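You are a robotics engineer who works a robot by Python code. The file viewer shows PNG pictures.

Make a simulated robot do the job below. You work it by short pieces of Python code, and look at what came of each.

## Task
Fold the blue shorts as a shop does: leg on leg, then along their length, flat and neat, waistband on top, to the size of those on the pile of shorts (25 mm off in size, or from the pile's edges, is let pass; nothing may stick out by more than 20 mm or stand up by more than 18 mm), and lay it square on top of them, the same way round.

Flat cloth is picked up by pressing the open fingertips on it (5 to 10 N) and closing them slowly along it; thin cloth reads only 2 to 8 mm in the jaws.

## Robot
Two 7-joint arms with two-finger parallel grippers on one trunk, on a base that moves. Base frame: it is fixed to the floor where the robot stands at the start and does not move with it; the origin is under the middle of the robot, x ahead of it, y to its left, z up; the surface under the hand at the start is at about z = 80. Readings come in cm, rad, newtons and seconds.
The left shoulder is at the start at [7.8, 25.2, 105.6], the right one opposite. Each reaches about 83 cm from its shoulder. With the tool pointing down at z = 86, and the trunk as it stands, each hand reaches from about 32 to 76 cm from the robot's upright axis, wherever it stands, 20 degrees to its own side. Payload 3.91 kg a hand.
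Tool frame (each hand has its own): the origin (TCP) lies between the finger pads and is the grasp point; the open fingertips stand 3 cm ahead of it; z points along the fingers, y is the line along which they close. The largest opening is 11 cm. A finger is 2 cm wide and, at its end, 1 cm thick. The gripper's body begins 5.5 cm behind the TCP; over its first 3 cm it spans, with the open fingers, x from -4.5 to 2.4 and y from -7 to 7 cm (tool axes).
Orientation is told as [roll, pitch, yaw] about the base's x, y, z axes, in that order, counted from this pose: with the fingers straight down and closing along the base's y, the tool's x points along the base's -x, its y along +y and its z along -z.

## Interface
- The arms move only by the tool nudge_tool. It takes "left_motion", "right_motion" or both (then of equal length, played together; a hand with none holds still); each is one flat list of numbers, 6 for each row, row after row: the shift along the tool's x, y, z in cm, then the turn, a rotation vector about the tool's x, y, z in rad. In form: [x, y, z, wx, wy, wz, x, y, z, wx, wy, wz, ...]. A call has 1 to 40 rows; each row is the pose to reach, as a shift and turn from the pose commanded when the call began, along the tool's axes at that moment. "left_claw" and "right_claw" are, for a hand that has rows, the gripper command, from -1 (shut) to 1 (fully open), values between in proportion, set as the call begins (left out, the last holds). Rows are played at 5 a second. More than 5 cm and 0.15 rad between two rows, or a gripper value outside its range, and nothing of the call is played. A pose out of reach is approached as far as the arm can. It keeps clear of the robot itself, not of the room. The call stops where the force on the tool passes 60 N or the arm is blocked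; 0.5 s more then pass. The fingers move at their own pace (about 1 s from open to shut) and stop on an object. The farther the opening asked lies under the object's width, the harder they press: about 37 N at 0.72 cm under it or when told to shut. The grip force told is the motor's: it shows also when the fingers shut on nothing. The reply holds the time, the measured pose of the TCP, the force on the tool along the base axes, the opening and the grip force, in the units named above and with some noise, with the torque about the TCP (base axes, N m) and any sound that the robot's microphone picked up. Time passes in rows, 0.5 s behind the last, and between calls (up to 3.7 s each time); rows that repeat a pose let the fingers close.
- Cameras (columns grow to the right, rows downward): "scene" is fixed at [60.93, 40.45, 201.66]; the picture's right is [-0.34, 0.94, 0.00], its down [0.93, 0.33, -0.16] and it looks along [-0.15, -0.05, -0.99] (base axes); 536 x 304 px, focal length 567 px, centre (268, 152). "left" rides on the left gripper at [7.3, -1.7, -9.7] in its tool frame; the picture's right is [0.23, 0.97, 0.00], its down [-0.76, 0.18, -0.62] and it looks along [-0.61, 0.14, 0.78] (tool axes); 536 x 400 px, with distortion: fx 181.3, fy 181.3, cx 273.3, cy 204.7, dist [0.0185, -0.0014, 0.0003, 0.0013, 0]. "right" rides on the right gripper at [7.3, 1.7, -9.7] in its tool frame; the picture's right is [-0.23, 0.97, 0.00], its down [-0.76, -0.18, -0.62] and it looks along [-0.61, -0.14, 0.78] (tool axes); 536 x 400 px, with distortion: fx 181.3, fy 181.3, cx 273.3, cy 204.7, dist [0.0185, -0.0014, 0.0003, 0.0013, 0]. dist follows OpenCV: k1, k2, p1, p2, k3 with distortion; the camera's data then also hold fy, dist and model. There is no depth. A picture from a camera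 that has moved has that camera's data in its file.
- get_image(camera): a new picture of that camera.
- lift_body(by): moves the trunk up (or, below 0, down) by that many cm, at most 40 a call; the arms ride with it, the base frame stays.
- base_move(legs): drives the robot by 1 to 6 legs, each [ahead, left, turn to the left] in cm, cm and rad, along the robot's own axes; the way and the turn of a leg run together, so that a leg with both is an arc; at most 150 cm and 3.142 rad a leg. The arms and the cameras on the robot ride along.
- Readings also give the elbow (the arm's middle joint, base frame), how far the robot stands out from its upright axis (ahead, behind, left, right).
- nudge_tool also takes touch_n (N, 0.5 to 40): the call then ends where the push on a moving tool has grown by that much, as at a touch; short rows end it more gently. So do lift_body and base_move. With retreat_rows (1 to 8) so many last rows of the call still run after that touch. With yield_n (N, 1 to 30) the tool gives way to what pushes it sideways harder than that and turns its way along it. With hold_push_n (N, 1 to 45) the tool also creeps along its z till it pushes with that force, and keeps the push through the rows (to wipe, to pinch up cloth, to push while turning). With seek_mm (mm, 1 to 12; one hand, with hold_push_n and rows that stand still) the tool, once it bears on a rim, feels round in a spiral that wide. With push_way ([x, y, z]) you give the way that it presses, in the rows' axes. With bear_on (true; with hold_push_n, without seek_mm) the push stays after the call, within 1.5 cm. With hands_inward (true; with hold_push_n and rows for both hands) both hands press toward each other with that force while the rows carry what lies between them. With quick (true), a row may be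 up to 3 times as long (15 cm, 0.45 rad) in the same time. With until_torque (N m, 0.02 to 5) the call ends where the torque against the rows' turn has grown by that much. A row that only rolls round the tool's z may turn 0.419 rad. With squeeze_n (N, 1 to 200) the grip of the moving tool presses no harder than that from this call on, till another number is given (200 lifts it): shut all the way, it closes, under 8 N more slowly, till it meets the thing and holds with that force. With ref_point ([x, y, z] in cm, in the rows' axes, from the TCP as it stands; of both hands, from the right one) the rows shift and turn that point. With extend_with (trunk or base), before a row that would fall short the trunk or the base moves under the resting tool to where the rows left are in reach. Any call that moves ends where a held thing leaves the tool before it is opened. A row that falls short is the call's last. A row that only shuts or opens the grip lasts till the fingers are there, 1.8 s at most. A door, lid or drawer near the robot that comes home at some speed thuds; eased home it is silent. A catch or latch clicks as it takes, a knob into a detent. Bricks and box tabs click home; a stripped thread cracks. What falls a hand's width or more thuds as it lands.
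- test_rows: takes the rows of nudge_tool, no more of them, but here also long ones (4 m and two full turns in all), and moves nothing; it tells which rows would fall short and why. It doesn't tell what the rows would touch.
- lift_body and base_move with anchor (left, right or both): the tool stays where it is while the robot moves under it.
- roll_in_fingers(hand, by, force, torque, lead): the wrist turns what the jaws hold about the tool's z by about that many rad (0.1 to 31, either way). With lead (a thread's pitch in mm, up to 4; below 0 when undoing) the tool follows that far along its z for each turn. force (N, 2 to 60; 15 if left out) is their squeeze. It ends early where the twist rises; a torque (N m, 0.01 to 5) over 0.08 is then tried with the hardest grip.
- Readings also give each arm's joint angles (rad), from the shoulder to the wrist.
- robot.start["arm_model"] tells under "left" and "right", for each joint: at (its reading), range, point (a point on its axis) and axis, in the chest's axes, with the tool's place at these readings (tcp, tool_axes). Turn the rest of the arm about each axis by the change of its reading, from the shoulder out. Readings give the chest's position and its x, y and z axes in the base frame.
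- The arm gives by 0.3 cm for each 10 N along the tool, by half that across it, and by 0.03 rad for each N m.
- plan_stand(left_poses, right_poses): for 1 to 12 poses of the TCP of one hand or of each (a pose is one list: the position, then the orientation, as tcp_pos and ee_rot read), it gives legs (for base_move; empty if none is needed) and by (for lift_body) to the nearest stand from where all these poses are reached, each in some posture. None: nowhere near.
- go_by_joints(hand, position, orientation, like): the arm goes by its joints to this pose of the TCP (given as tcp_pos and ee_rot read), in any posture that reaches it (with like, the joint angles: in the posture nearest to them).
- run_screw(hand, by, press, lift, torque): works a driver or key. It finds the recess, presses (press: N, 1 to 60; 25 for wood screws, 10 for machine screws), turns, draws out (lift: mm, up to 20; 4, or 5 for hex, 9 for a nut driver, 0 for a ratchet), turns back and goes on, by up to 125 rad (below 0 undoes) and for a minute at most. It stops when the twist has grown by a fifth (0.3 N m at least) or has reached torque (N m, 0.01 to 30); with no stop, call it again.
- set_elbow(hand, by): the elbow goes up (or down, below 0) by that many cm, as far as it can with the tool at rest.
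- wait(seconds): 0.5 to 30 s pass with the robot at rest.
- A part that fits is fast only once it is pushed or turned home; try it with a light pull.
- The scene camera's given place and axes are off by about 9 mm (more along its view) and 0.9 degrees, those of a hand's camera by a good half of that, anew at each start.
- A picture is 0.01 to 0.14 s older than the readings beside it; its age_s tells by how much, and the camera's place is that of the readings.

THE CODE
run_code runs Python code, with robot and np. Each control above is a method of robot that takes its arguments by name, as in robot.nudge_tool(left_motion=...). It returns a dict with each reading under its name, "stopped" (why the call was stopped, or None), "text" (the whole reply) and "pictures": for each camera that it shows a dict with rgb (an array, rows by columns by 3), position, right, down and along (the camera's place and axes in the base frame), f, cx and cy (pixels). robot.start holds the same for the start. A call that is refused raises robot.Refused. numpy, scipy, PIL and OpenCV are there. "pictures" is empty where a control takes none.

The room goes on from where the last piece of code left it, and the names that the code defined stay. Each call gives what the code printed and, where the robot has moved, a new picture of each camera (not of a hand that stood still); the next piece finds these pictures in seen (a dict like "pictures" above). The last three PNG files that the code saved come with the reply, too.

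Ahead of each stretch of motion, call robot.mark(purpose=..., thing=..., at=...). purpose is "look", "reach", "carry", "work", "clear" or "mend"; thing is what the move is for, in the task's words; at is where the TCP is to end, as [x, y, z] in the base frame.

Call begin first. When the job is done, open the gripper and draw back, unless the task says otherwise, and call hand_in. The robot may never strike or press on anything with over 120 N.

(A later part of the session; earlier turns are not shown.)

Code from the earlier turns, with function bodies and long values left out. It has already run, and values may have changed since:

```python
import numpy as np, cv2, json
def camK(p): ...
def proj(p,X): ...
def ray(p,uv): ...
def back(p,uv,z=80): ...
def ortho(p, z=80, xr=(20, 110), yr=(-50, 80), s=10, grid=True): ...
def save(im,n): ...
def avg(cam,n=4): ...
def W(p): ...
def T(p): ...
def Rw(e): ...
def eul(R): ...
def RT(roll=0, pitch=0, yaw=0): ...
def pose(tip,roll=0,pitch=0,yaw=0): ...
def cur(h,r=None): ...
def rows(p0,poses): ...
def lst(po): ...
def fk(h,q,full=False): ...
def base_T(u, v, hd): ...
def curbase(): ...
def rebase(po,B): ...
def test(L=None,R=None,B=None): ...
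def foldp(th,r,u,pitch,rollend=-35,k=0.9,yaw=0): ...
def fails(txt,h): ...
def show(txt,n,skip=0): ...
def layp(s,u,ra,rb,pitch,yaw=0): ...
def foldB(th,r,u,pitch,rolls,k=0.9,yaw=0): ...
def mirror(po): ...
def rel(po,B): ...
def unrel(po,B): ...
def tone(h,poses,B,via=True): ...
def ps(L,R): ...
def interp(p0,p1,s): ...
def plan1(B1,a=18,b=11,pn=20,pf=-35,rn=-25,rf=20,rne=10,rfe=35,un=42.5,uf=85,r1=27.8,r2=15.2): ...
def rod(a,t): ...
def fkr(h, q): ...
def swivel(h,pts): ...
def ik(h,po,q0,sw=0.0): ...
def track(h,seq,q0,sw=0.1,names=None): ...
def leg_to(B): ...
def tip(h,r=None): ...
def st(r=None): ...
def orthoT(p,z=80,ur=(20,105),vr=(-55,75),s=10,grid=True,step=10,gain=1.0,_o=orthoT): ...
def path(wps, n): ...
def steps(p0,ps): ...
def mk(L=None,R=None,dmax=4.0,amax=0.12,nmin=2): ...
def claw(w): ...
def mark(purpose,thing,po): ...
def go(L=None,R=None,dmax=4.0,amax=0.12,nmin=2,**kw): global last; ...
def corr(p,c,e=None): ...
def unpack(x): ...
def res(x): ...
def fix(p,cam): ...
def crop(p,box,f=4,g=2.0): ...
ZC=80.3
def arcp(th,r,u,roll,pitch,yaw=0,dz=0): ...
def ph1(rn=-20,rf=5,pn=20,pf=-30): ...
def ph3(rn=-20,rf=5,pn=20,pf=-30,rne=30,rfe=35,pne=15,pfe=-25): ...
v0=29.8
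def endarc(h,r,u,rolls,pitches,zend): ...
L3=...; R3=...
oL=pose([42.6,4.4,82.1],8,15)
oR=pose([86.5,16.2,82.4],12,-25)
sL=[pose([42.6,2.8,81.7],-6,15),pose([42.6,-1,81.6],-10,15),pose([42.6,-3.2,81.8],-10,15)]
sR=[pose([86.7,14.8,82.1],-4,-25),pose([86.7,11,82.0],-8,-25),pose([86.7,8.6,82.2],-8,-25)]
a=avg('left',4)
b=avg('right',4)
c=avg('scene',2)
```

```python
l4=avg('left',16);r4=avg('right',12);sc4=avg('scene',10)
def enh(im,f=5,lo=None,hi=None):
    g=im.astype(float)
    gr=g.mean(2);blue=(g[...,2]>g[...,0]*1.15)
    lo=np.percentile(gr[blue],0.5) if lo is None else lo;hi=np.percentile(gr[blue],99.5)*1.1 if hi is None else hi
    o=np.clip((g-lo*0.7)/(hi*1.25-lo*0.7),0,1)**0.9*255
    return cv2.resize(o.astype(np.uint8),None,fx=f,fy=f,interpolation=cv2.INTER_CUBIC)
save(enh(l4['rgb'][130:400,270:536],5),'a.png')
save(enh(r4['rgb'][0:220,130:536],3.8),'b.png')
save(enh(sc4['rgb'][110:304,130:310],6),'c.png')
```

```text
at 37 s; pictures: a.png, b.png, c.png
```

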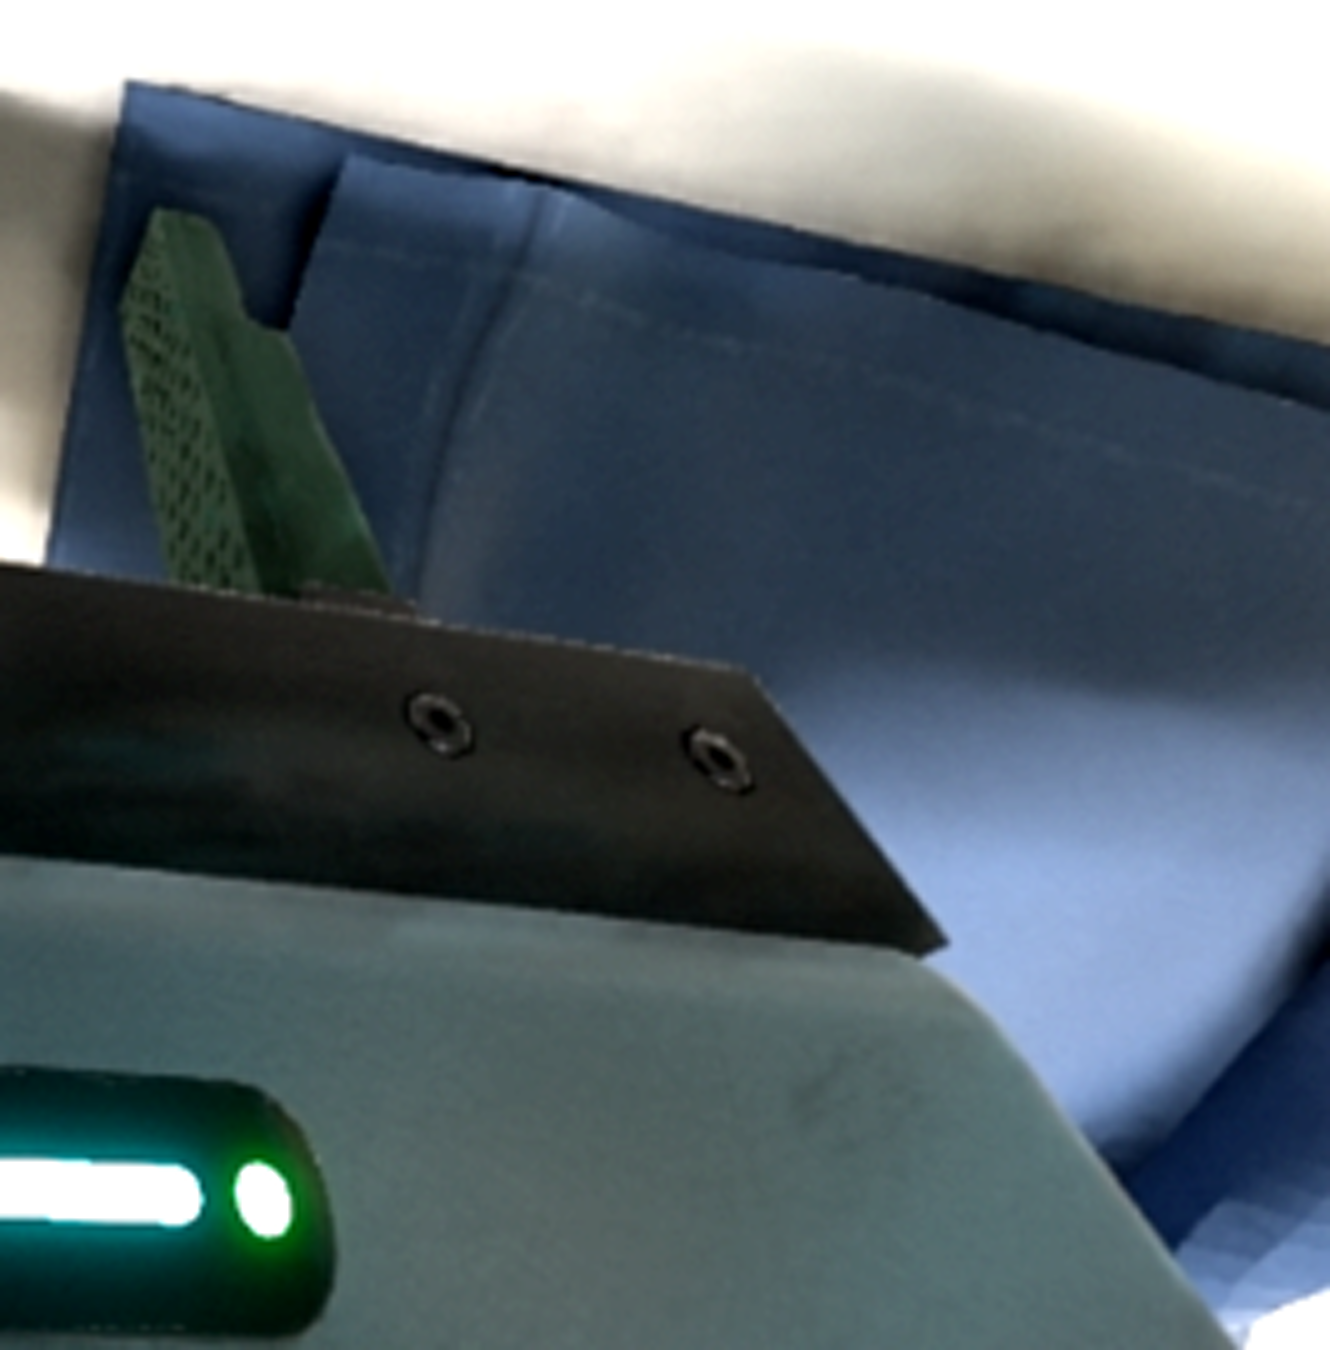

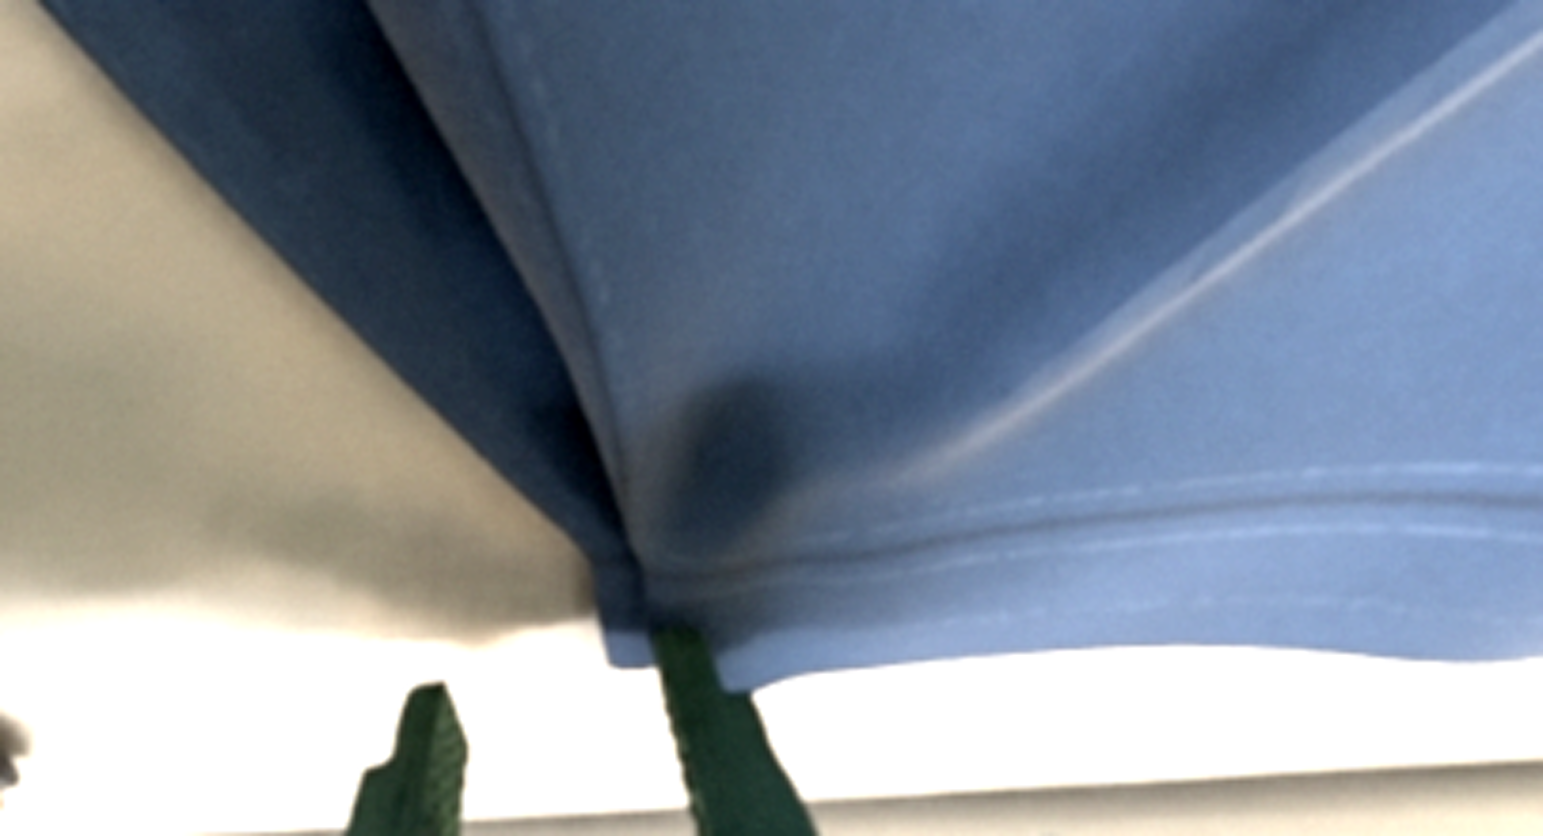

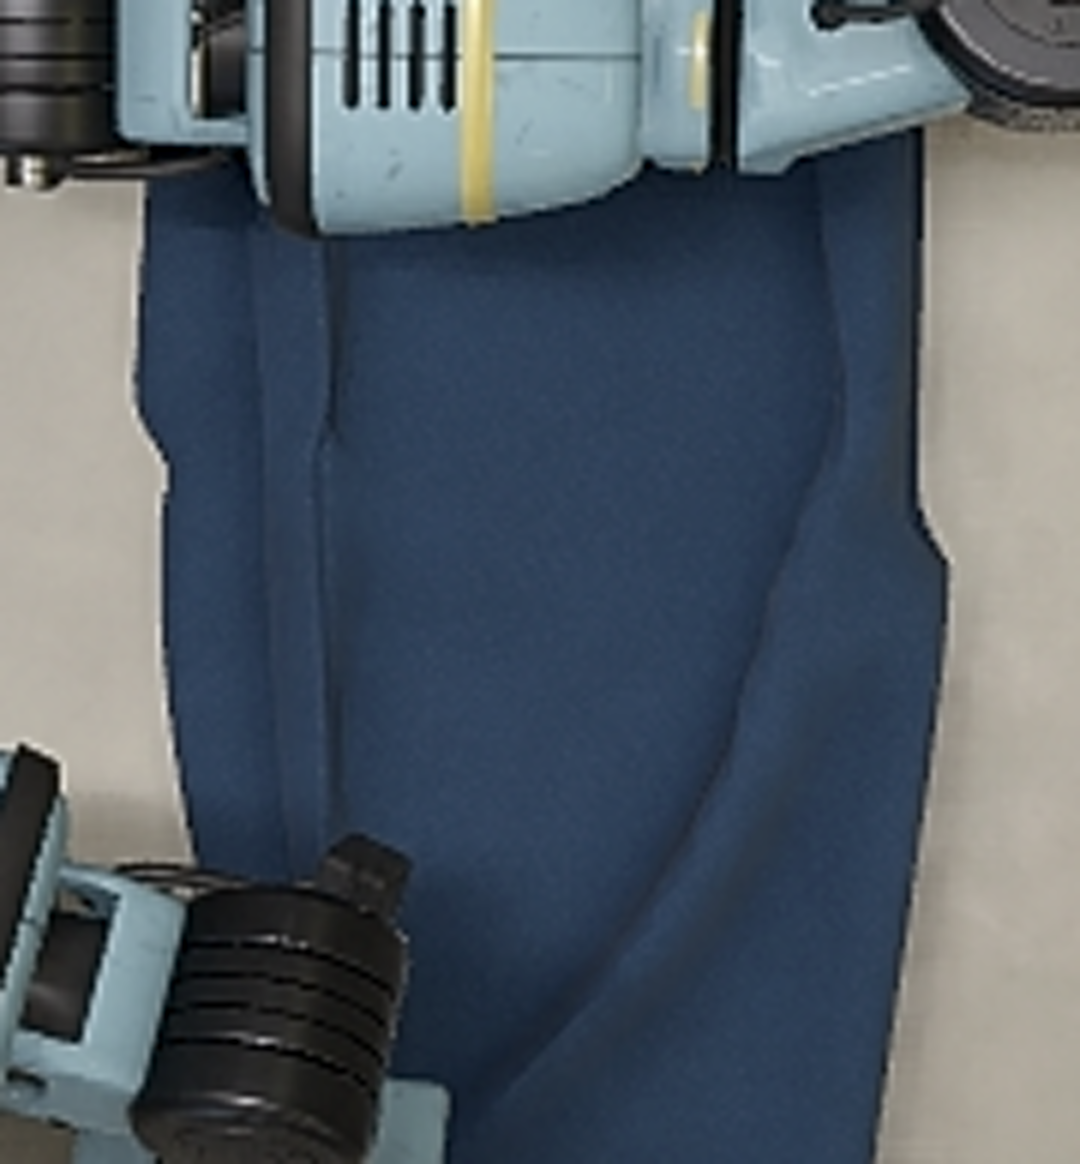

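```python
def enho(im):
    g=im.astype(float);gr=g.mean(2);blue=(g[...,2]>g[...,0]*1.25)&(g[...,2]>g[...,1]*1.1)
    lo=np.percentile(gr[blue],0.5);hi=np.percentile(gr[blue],99.5)*1.1
    return (np.clip((g-lo*0.6)/(hi*1.25-lo*0.6),0,1)**0.9*255).astype(np.uint8)
def E_(p,cam):
    q=fix(p,cam);q['rgb']=enho(q['rgb']);return q
save(orthoT(E_(l4,'left'),z=80.9,s=30,ur=(36,56),vr=(-8,32),step=2),'a.png')
save(orthoT(E_(sc4,'scene'),z=81,s=24,ur=(44,86),vr=(-8,34),step=2),'b.png')
save(orthoT(E_(r4,'right'),z=81,s=30,ur=(70,94),vr=(-2,36),step=2),'c.png')
dL=[pose([44,-2,85],-5,12,15),pose([48,5,85],0,3,85),pose([49,6.15,81.8],0,0,102)]
dR=[pose([85,8.6,86],-4,-20,15),pose([71,9,86],0,-3,85),pose([68.5,9.1,81.8],0,0,99)]
print(test(dL+[pose([49,0,81],0,0,102)],dR+[pose([68.5,4,81],0,0,99)]))
```

```text
left hand would fall short: row 4 (row 4: the arm would meet the robot's body; short by 4.7 cm and 0.0 rad; another posture of the arm reaches the last pose; with extend_with the robot looks for a place from which the rows are in reach)
right hand would fall short: row 3, 4 (row 3: joint 7 at its end (1 is at the shoulder); short by 2.4 cm and 0.14 rad; another posture of the arm reaches the last pose; with extend_with the robot looks for a place from which the rows are in reach)
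at 37 s; pictures: scene, a.png, b.png, c.png
```

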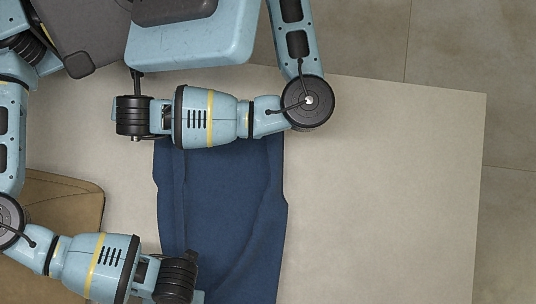

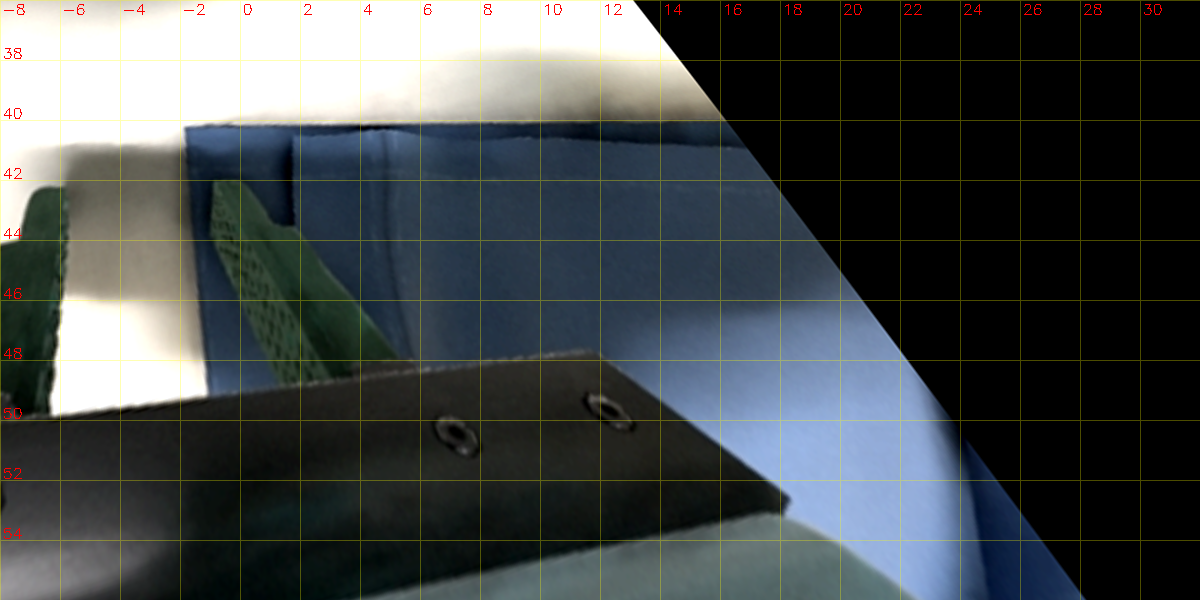

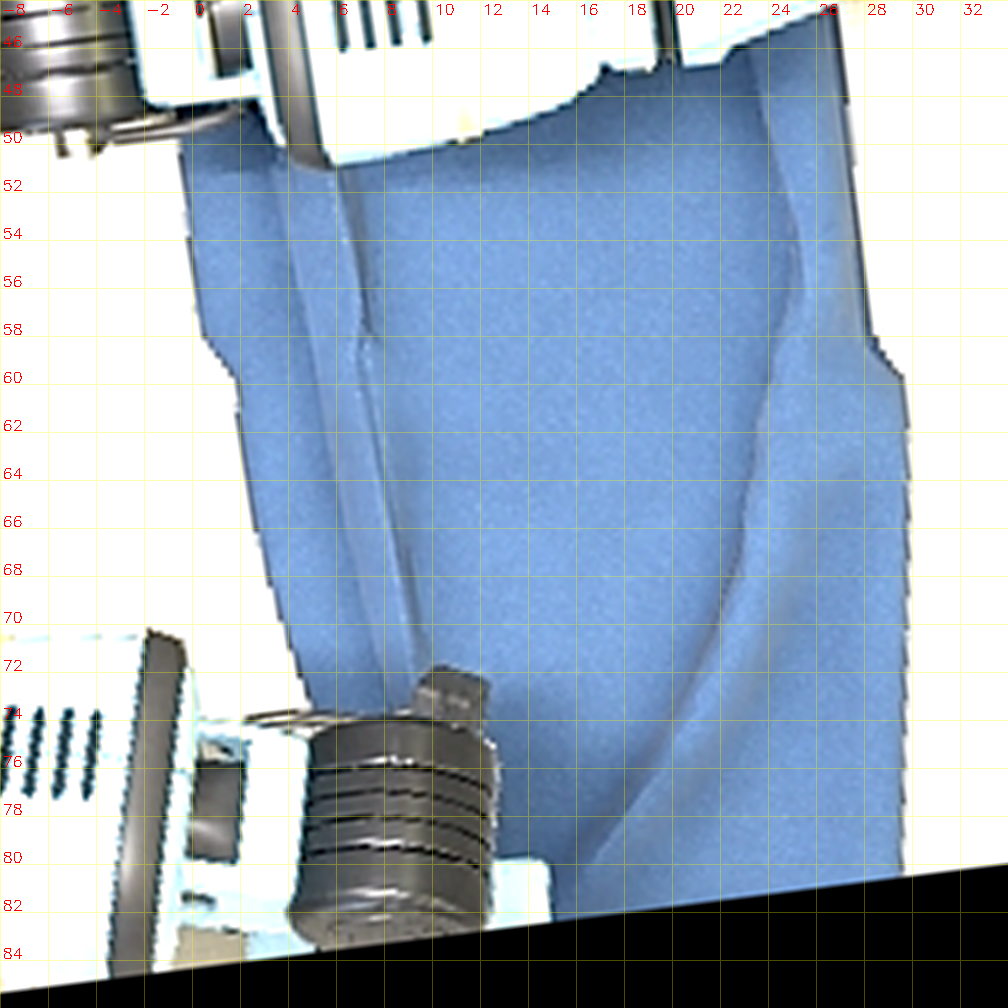

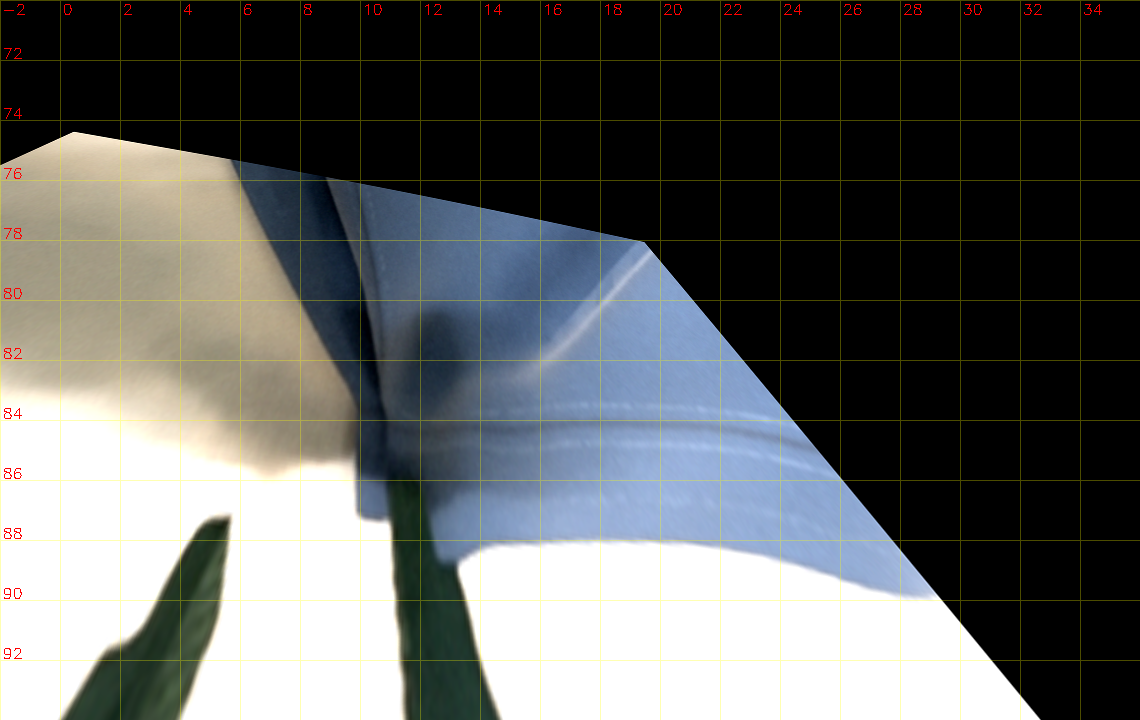

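```python
for pn,pf,ul,ur in [(15,15,45.5,64),(15,10,45.5,65),(10,10,45.5,64)]:
    dL=[pose([43.3,-2,84],-8,15),pose([ul-0.3,4.3,84],-2,pn),pose([ul,5.7,81.8],0,pn)]
    dR=[pose([86,8.2,85.5],-7,-24),pose([ur+4,8.2,85.5],0,pf-5),pose([ur,8.3,81.8],0,pf)]
    print(pn,pf,test(dL+[pose([ul,-1,80.8],0,pn)],dR+[pose([ur,2.6,80.8],0,pf)]))
```

```text
15 15 every row is in reach
15 10 every row is in reach
10 10 every row is in reach
at 37 s; pictures: scene
```

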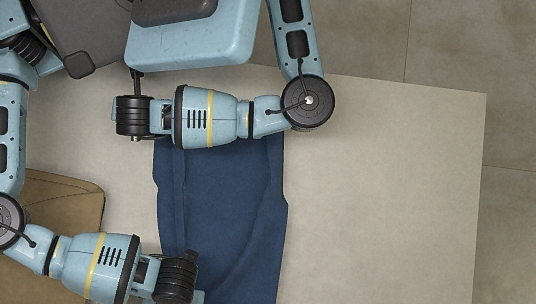

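```python
pn,pf,ul,ur=10,10,45.5,64
dL=[pose([43.3,-2,84],-8,15),pose([ul-0.3,4.3,84],-2,pn),pose([ul,5.7,81.6],0,pn)]
dR=[pose([86,8.2,85.8],-7,-24),pose([ur+4,8.2,85.5],0,pf-5),pose([ur,8.3,81.6],0,pf)]
mark('mend','blue shorts: smooth the upper leg',dL[-1])
go(L=dL,R=dR,dmax=3.5,amax=0.1,left_claw=claw(0.4),right_claw=claw(0.4))
rw=[]
for s in (0,0,0,0,0.15,0.4,0.7,1.0): rw+=[0,-2.5*s,0,0,0,0]
last=robot.nudge_tool(left_motion=rw,right_motion=rw,hold_push_n=2.5);st()
def look(z=80.9,ur=(28,90),vr=(-35,45),n=4):
    global a,b,c
    a=avg('left',n);b=avg('right',n);c=avg('scene',n)
    save(orthoT(E_(c,'scene'),z=z,s=16,ur=ur,vr=vr,step=5),'a.png')
    f=lambda p:cv2.resize(enho(p['rgb'])[0:300],None,fx=2.6,fy=2.6,interpolation=cv2.INTER_CUBIC)
    save(f(a),'b.png');save(f(b),'c.png')
look()
```

```text
t 39.9 stopped None base [17.8 -6.2] 31.8 chest [23.24, 2.05, 106.64]
  left tip [45.47  5.7  81.59] z-axis [-0.18 -0.   -0.98] F [ 0.2 -0.6  0. ] gap 0.35 grip 0.1 elbow [ 41.  35. 104.] q [2.112, 0.035, -1.62, 1.969, 1.7, -1.566, 1.375]
  right tip [64.06  8.4  81.6 ] z-axis [-0.17  0.   -0.98] F [0.  0.  0.2] gap 0.47 grip 0.1 elbow [ 71. -22. 105.] q [2.14, 0.611, -1.639, 1.833, -1.419, 1.466, -1.375]
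t 42.1 stopped None base [17.8 -6.2] 31.8 chest [23.24, 2.06, 106.64]
  left tip [45.37  3.2  80.9 ] z-axis [-0.18 -0.   -0.98] F [ 0.2 -0.  -0.2] gap 0.35 grip 0.1 elbow [ 42.  33. 104.] q [2.094, -0.038, -1.628, 1.932, 1.686, -1.557, 1.412]
  right tip [63.93  5.87 80.9 ] z-axis [-0.17  0.   -0.98] F [-0.2 -0.1  0.6] gap 0.39 grip 0.0 elbow [ 71. -25. 105.] q [2.128, 0.682, -1.644, 1.908, -1.436, 1.461, -1.372]
at 42 s; pictures: scene, right, left, a.png, b.png, c.png
```

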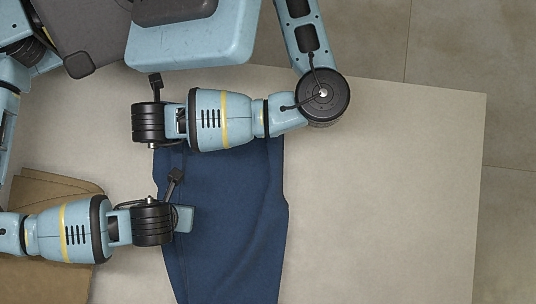

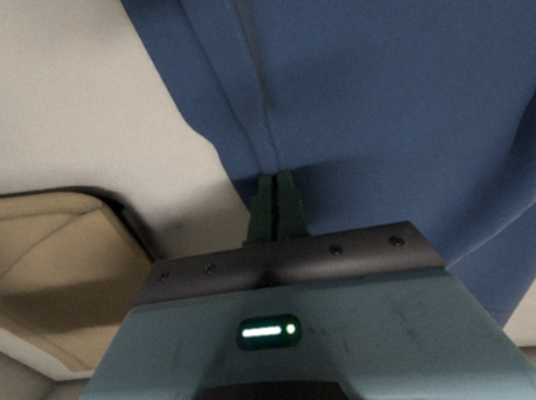

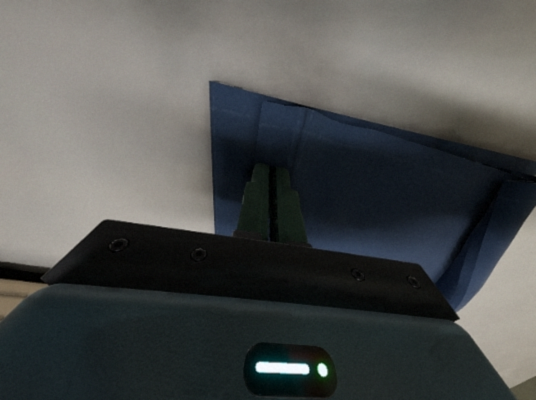

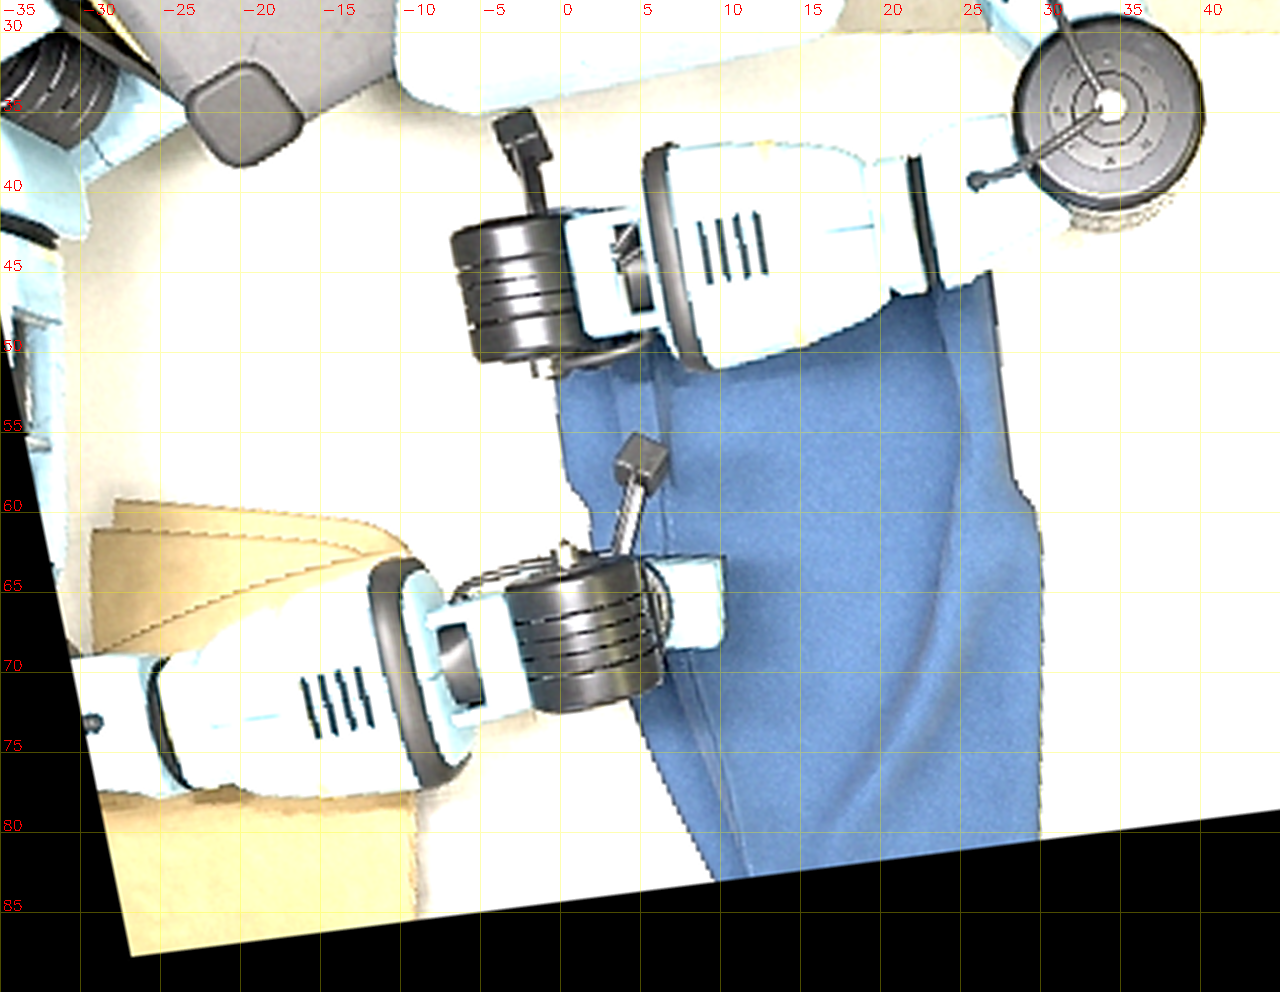

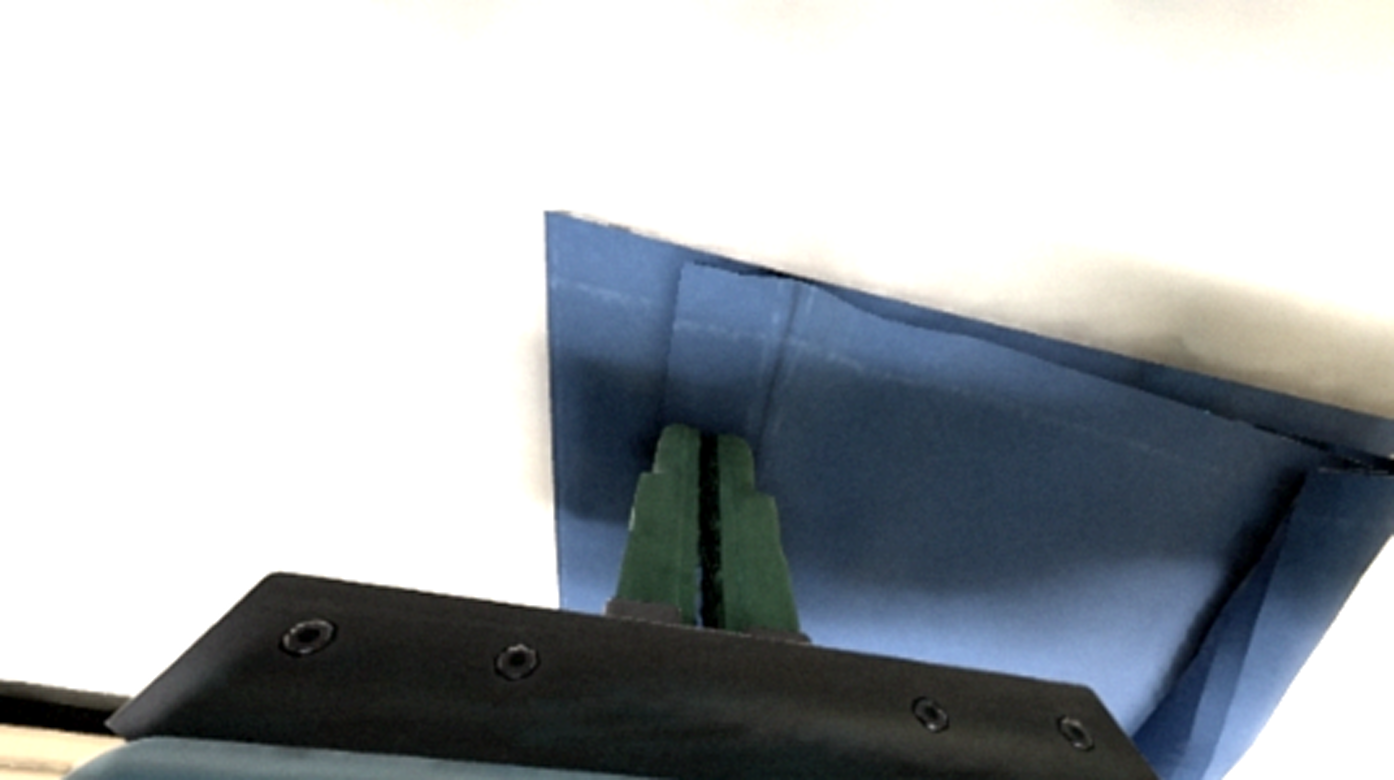

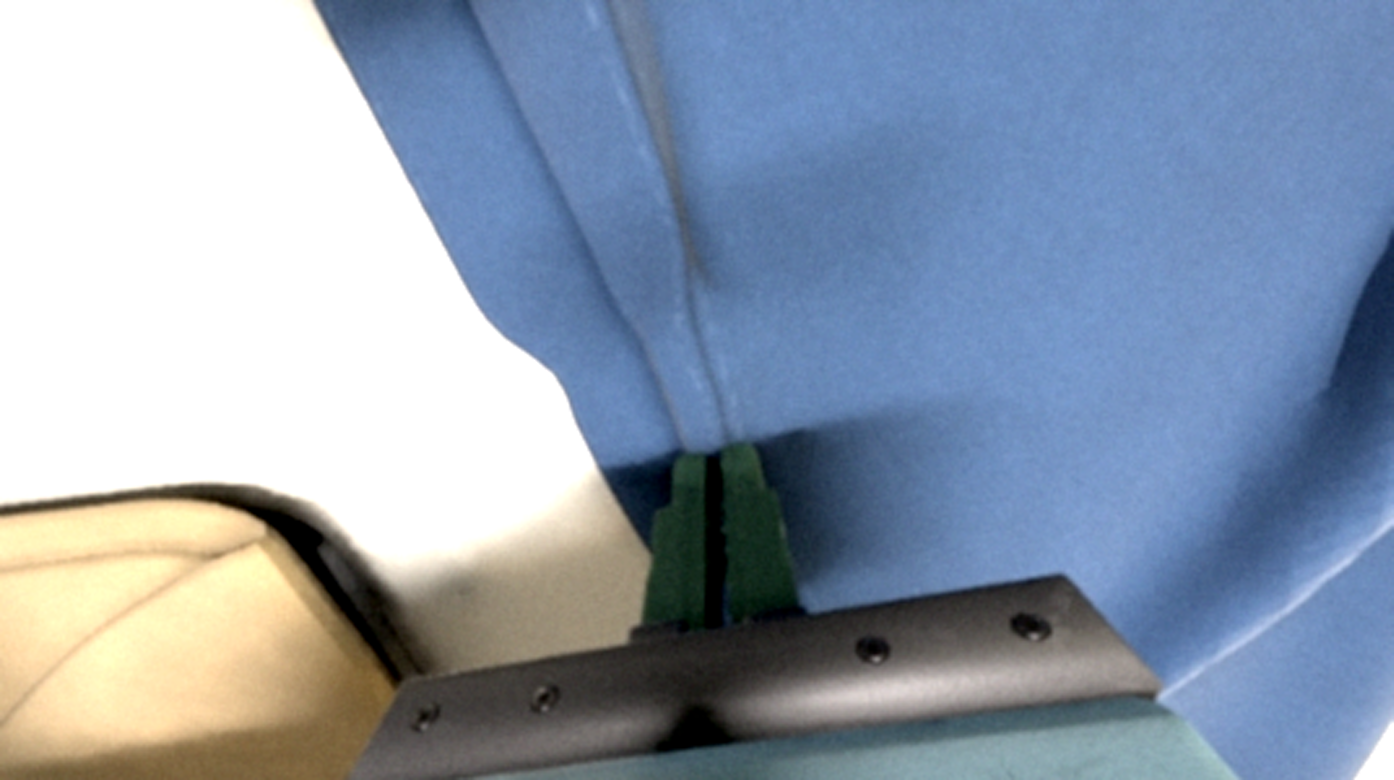

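```python
rw=[]
for s in (0.2,0.4,0.4,0.4,0.4): rw+=[0,0,s,0,0,0]
last=robot.nudge_tool(left_motion=rw,right_motion=rw,hold_push_n=3);st()
```

```text
t 43.3 stopped None base [17.8 -6.2] 31.8 chest [23.21, 2.05, 106.64]
  left tip [45.34  3.18 80.55] z-axis [-0.17 -0.   -0.99] F [ 0.1 -0.1  3.7] gap 0.35 grip 0.1 elbow [ 42.  33. 104.] q [2.089, -0.038, -1.635, 1.934, 1.674, -1.552, 1.415]
  right tip [63.81  5.91 80.28] z-axis [-0.17  0.   -0.99] F [ 0.2 -0.5  2.6] gap 0.39 grip 0.2 elbow [ 71. -25. 105.] q [2.115, 0.681, -1.649, 1.908, -1.45, 1.452, -1.37]
at 43 s; pictures: scene, right, left
```

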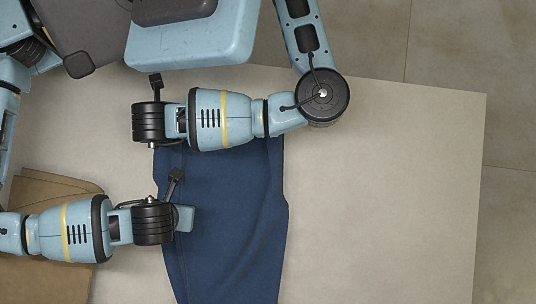

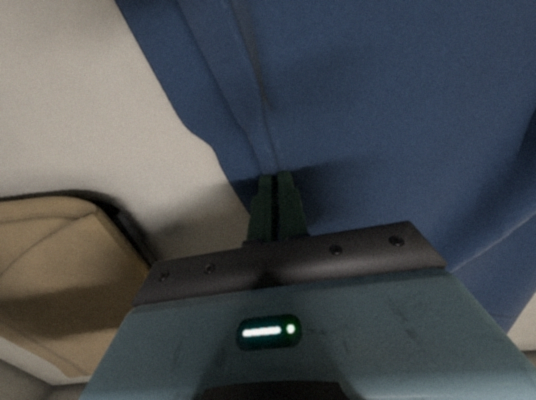

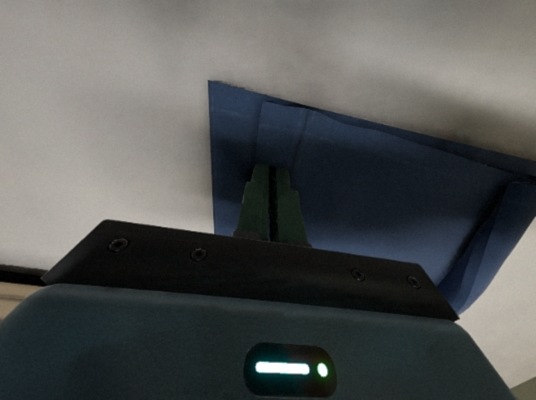

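```python
rw=[]
for s in (0.15,0.4,0.7,1.0): rw+=[0,-2.2*s,0,0,0,0]
last=robot.nudge_tool(left_motion=rw,right_motion=rw,hold_push_n=3);st()
look()
```

```text
t 44.5 stopped None base [17.8 -6.2] 31.8 chest [23.22, 2.04, 106.64]
  left tip [45.29  1.04 80.58] z-axis [-0.17 -0.   -0.98] F [0.1 0.7 2.8] gap 0.35 grip 0.0 elbow [ 42.  31. 104.] q [2.086, -0.103, -1.634, 1.899, 1.674, -1.553, 1.443]
  right tip [63.72  3.77 80.28] z-axis [-0.17  0.   -0.98] F [-0.1  1.5  3.2] gap 0.43 grip 0.1 elbow [ 71. -27. 105.] q [2.112, 0.747, -1.648, 1.97, -1.457, 1.45, -1.375]
at 45 s; pictures: scene, right, left, a.png, b.png, c.png
```

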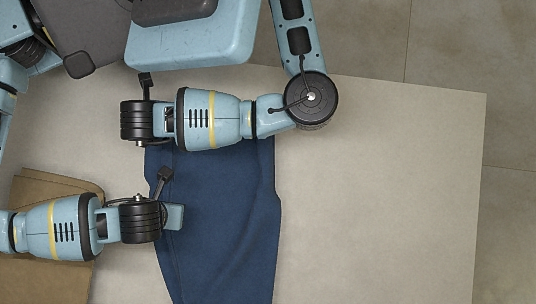

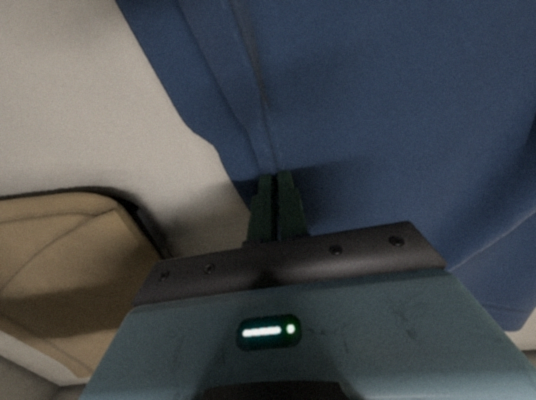

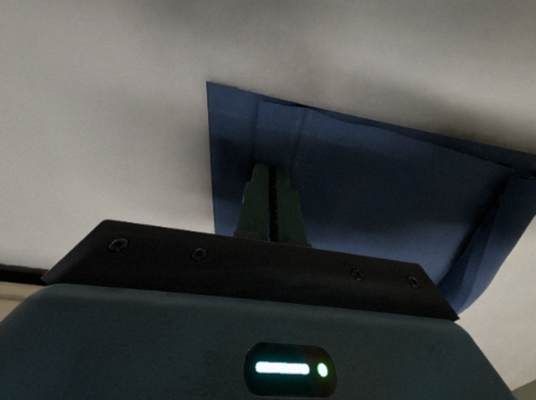

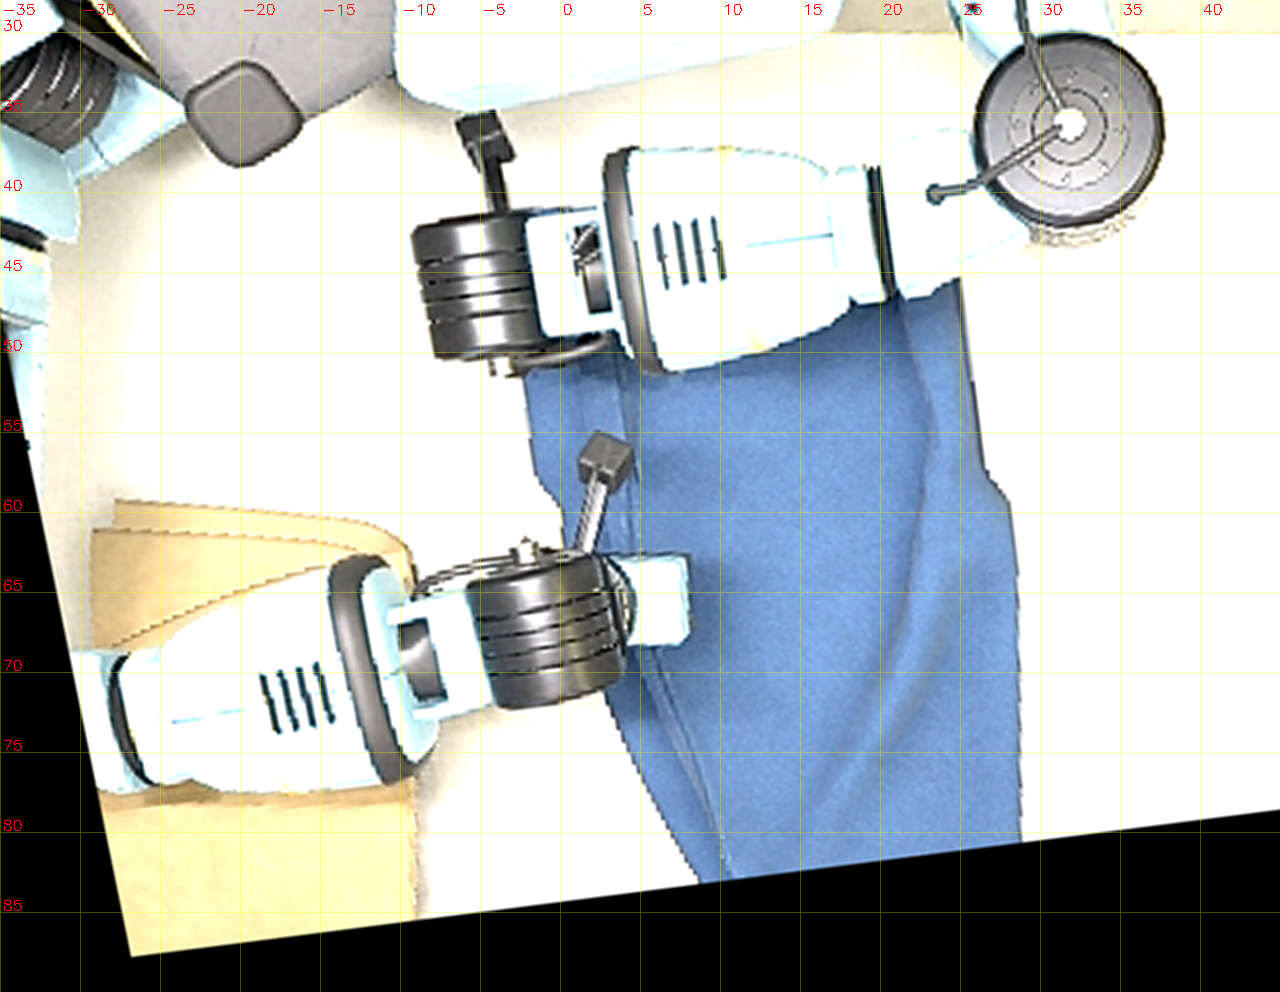

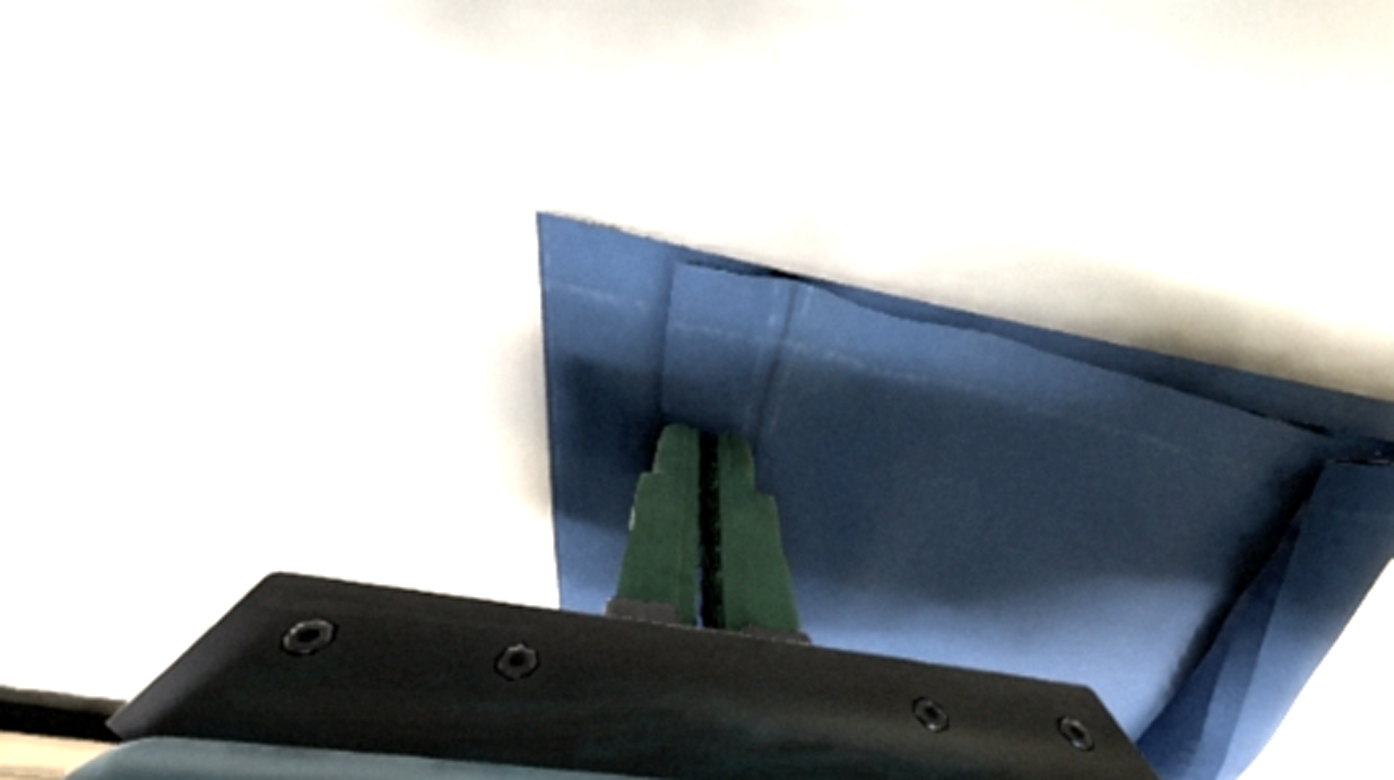

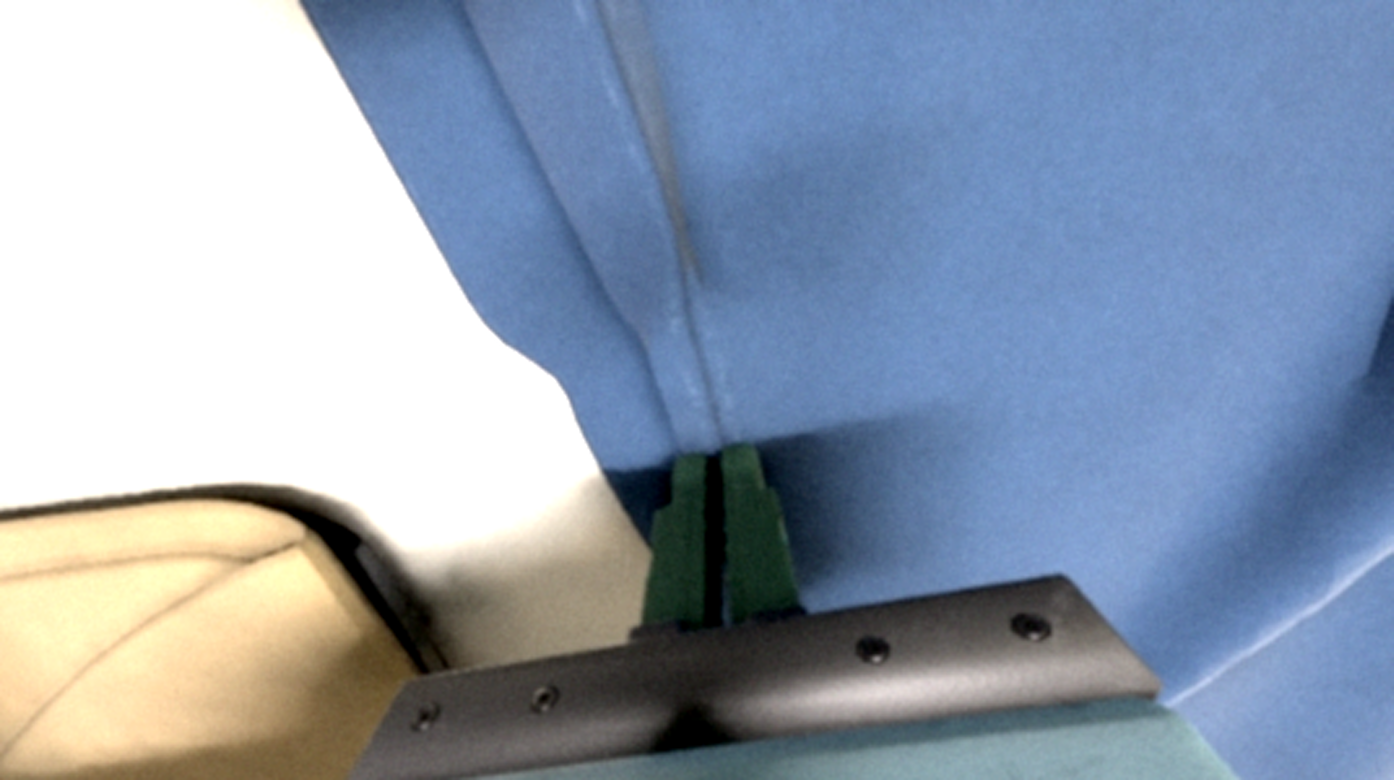

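```python
save(orthoT(E_(b,'right'),z=81.2,s=36,ur=(44,68),vr=(-8,30),step=2),'a.png')
save(orthoT(E_(a,'left'),z=80.8,s=36,ur=(38,56),vr=(-8,30),step=2),'b.png')
save(orthoT(E_(c,'scene'),z=81,s=30,ur=(48,86),vr=(-8,32),step=2),'c.png')
print(T(b['position']),T(a['position']))
```

```text
[58.7458042  5.4996808 94.01     ] [40.30706477 -0.48179798 94.4       ]
at 45 s; pictures: a.png, b.png, c.png
```

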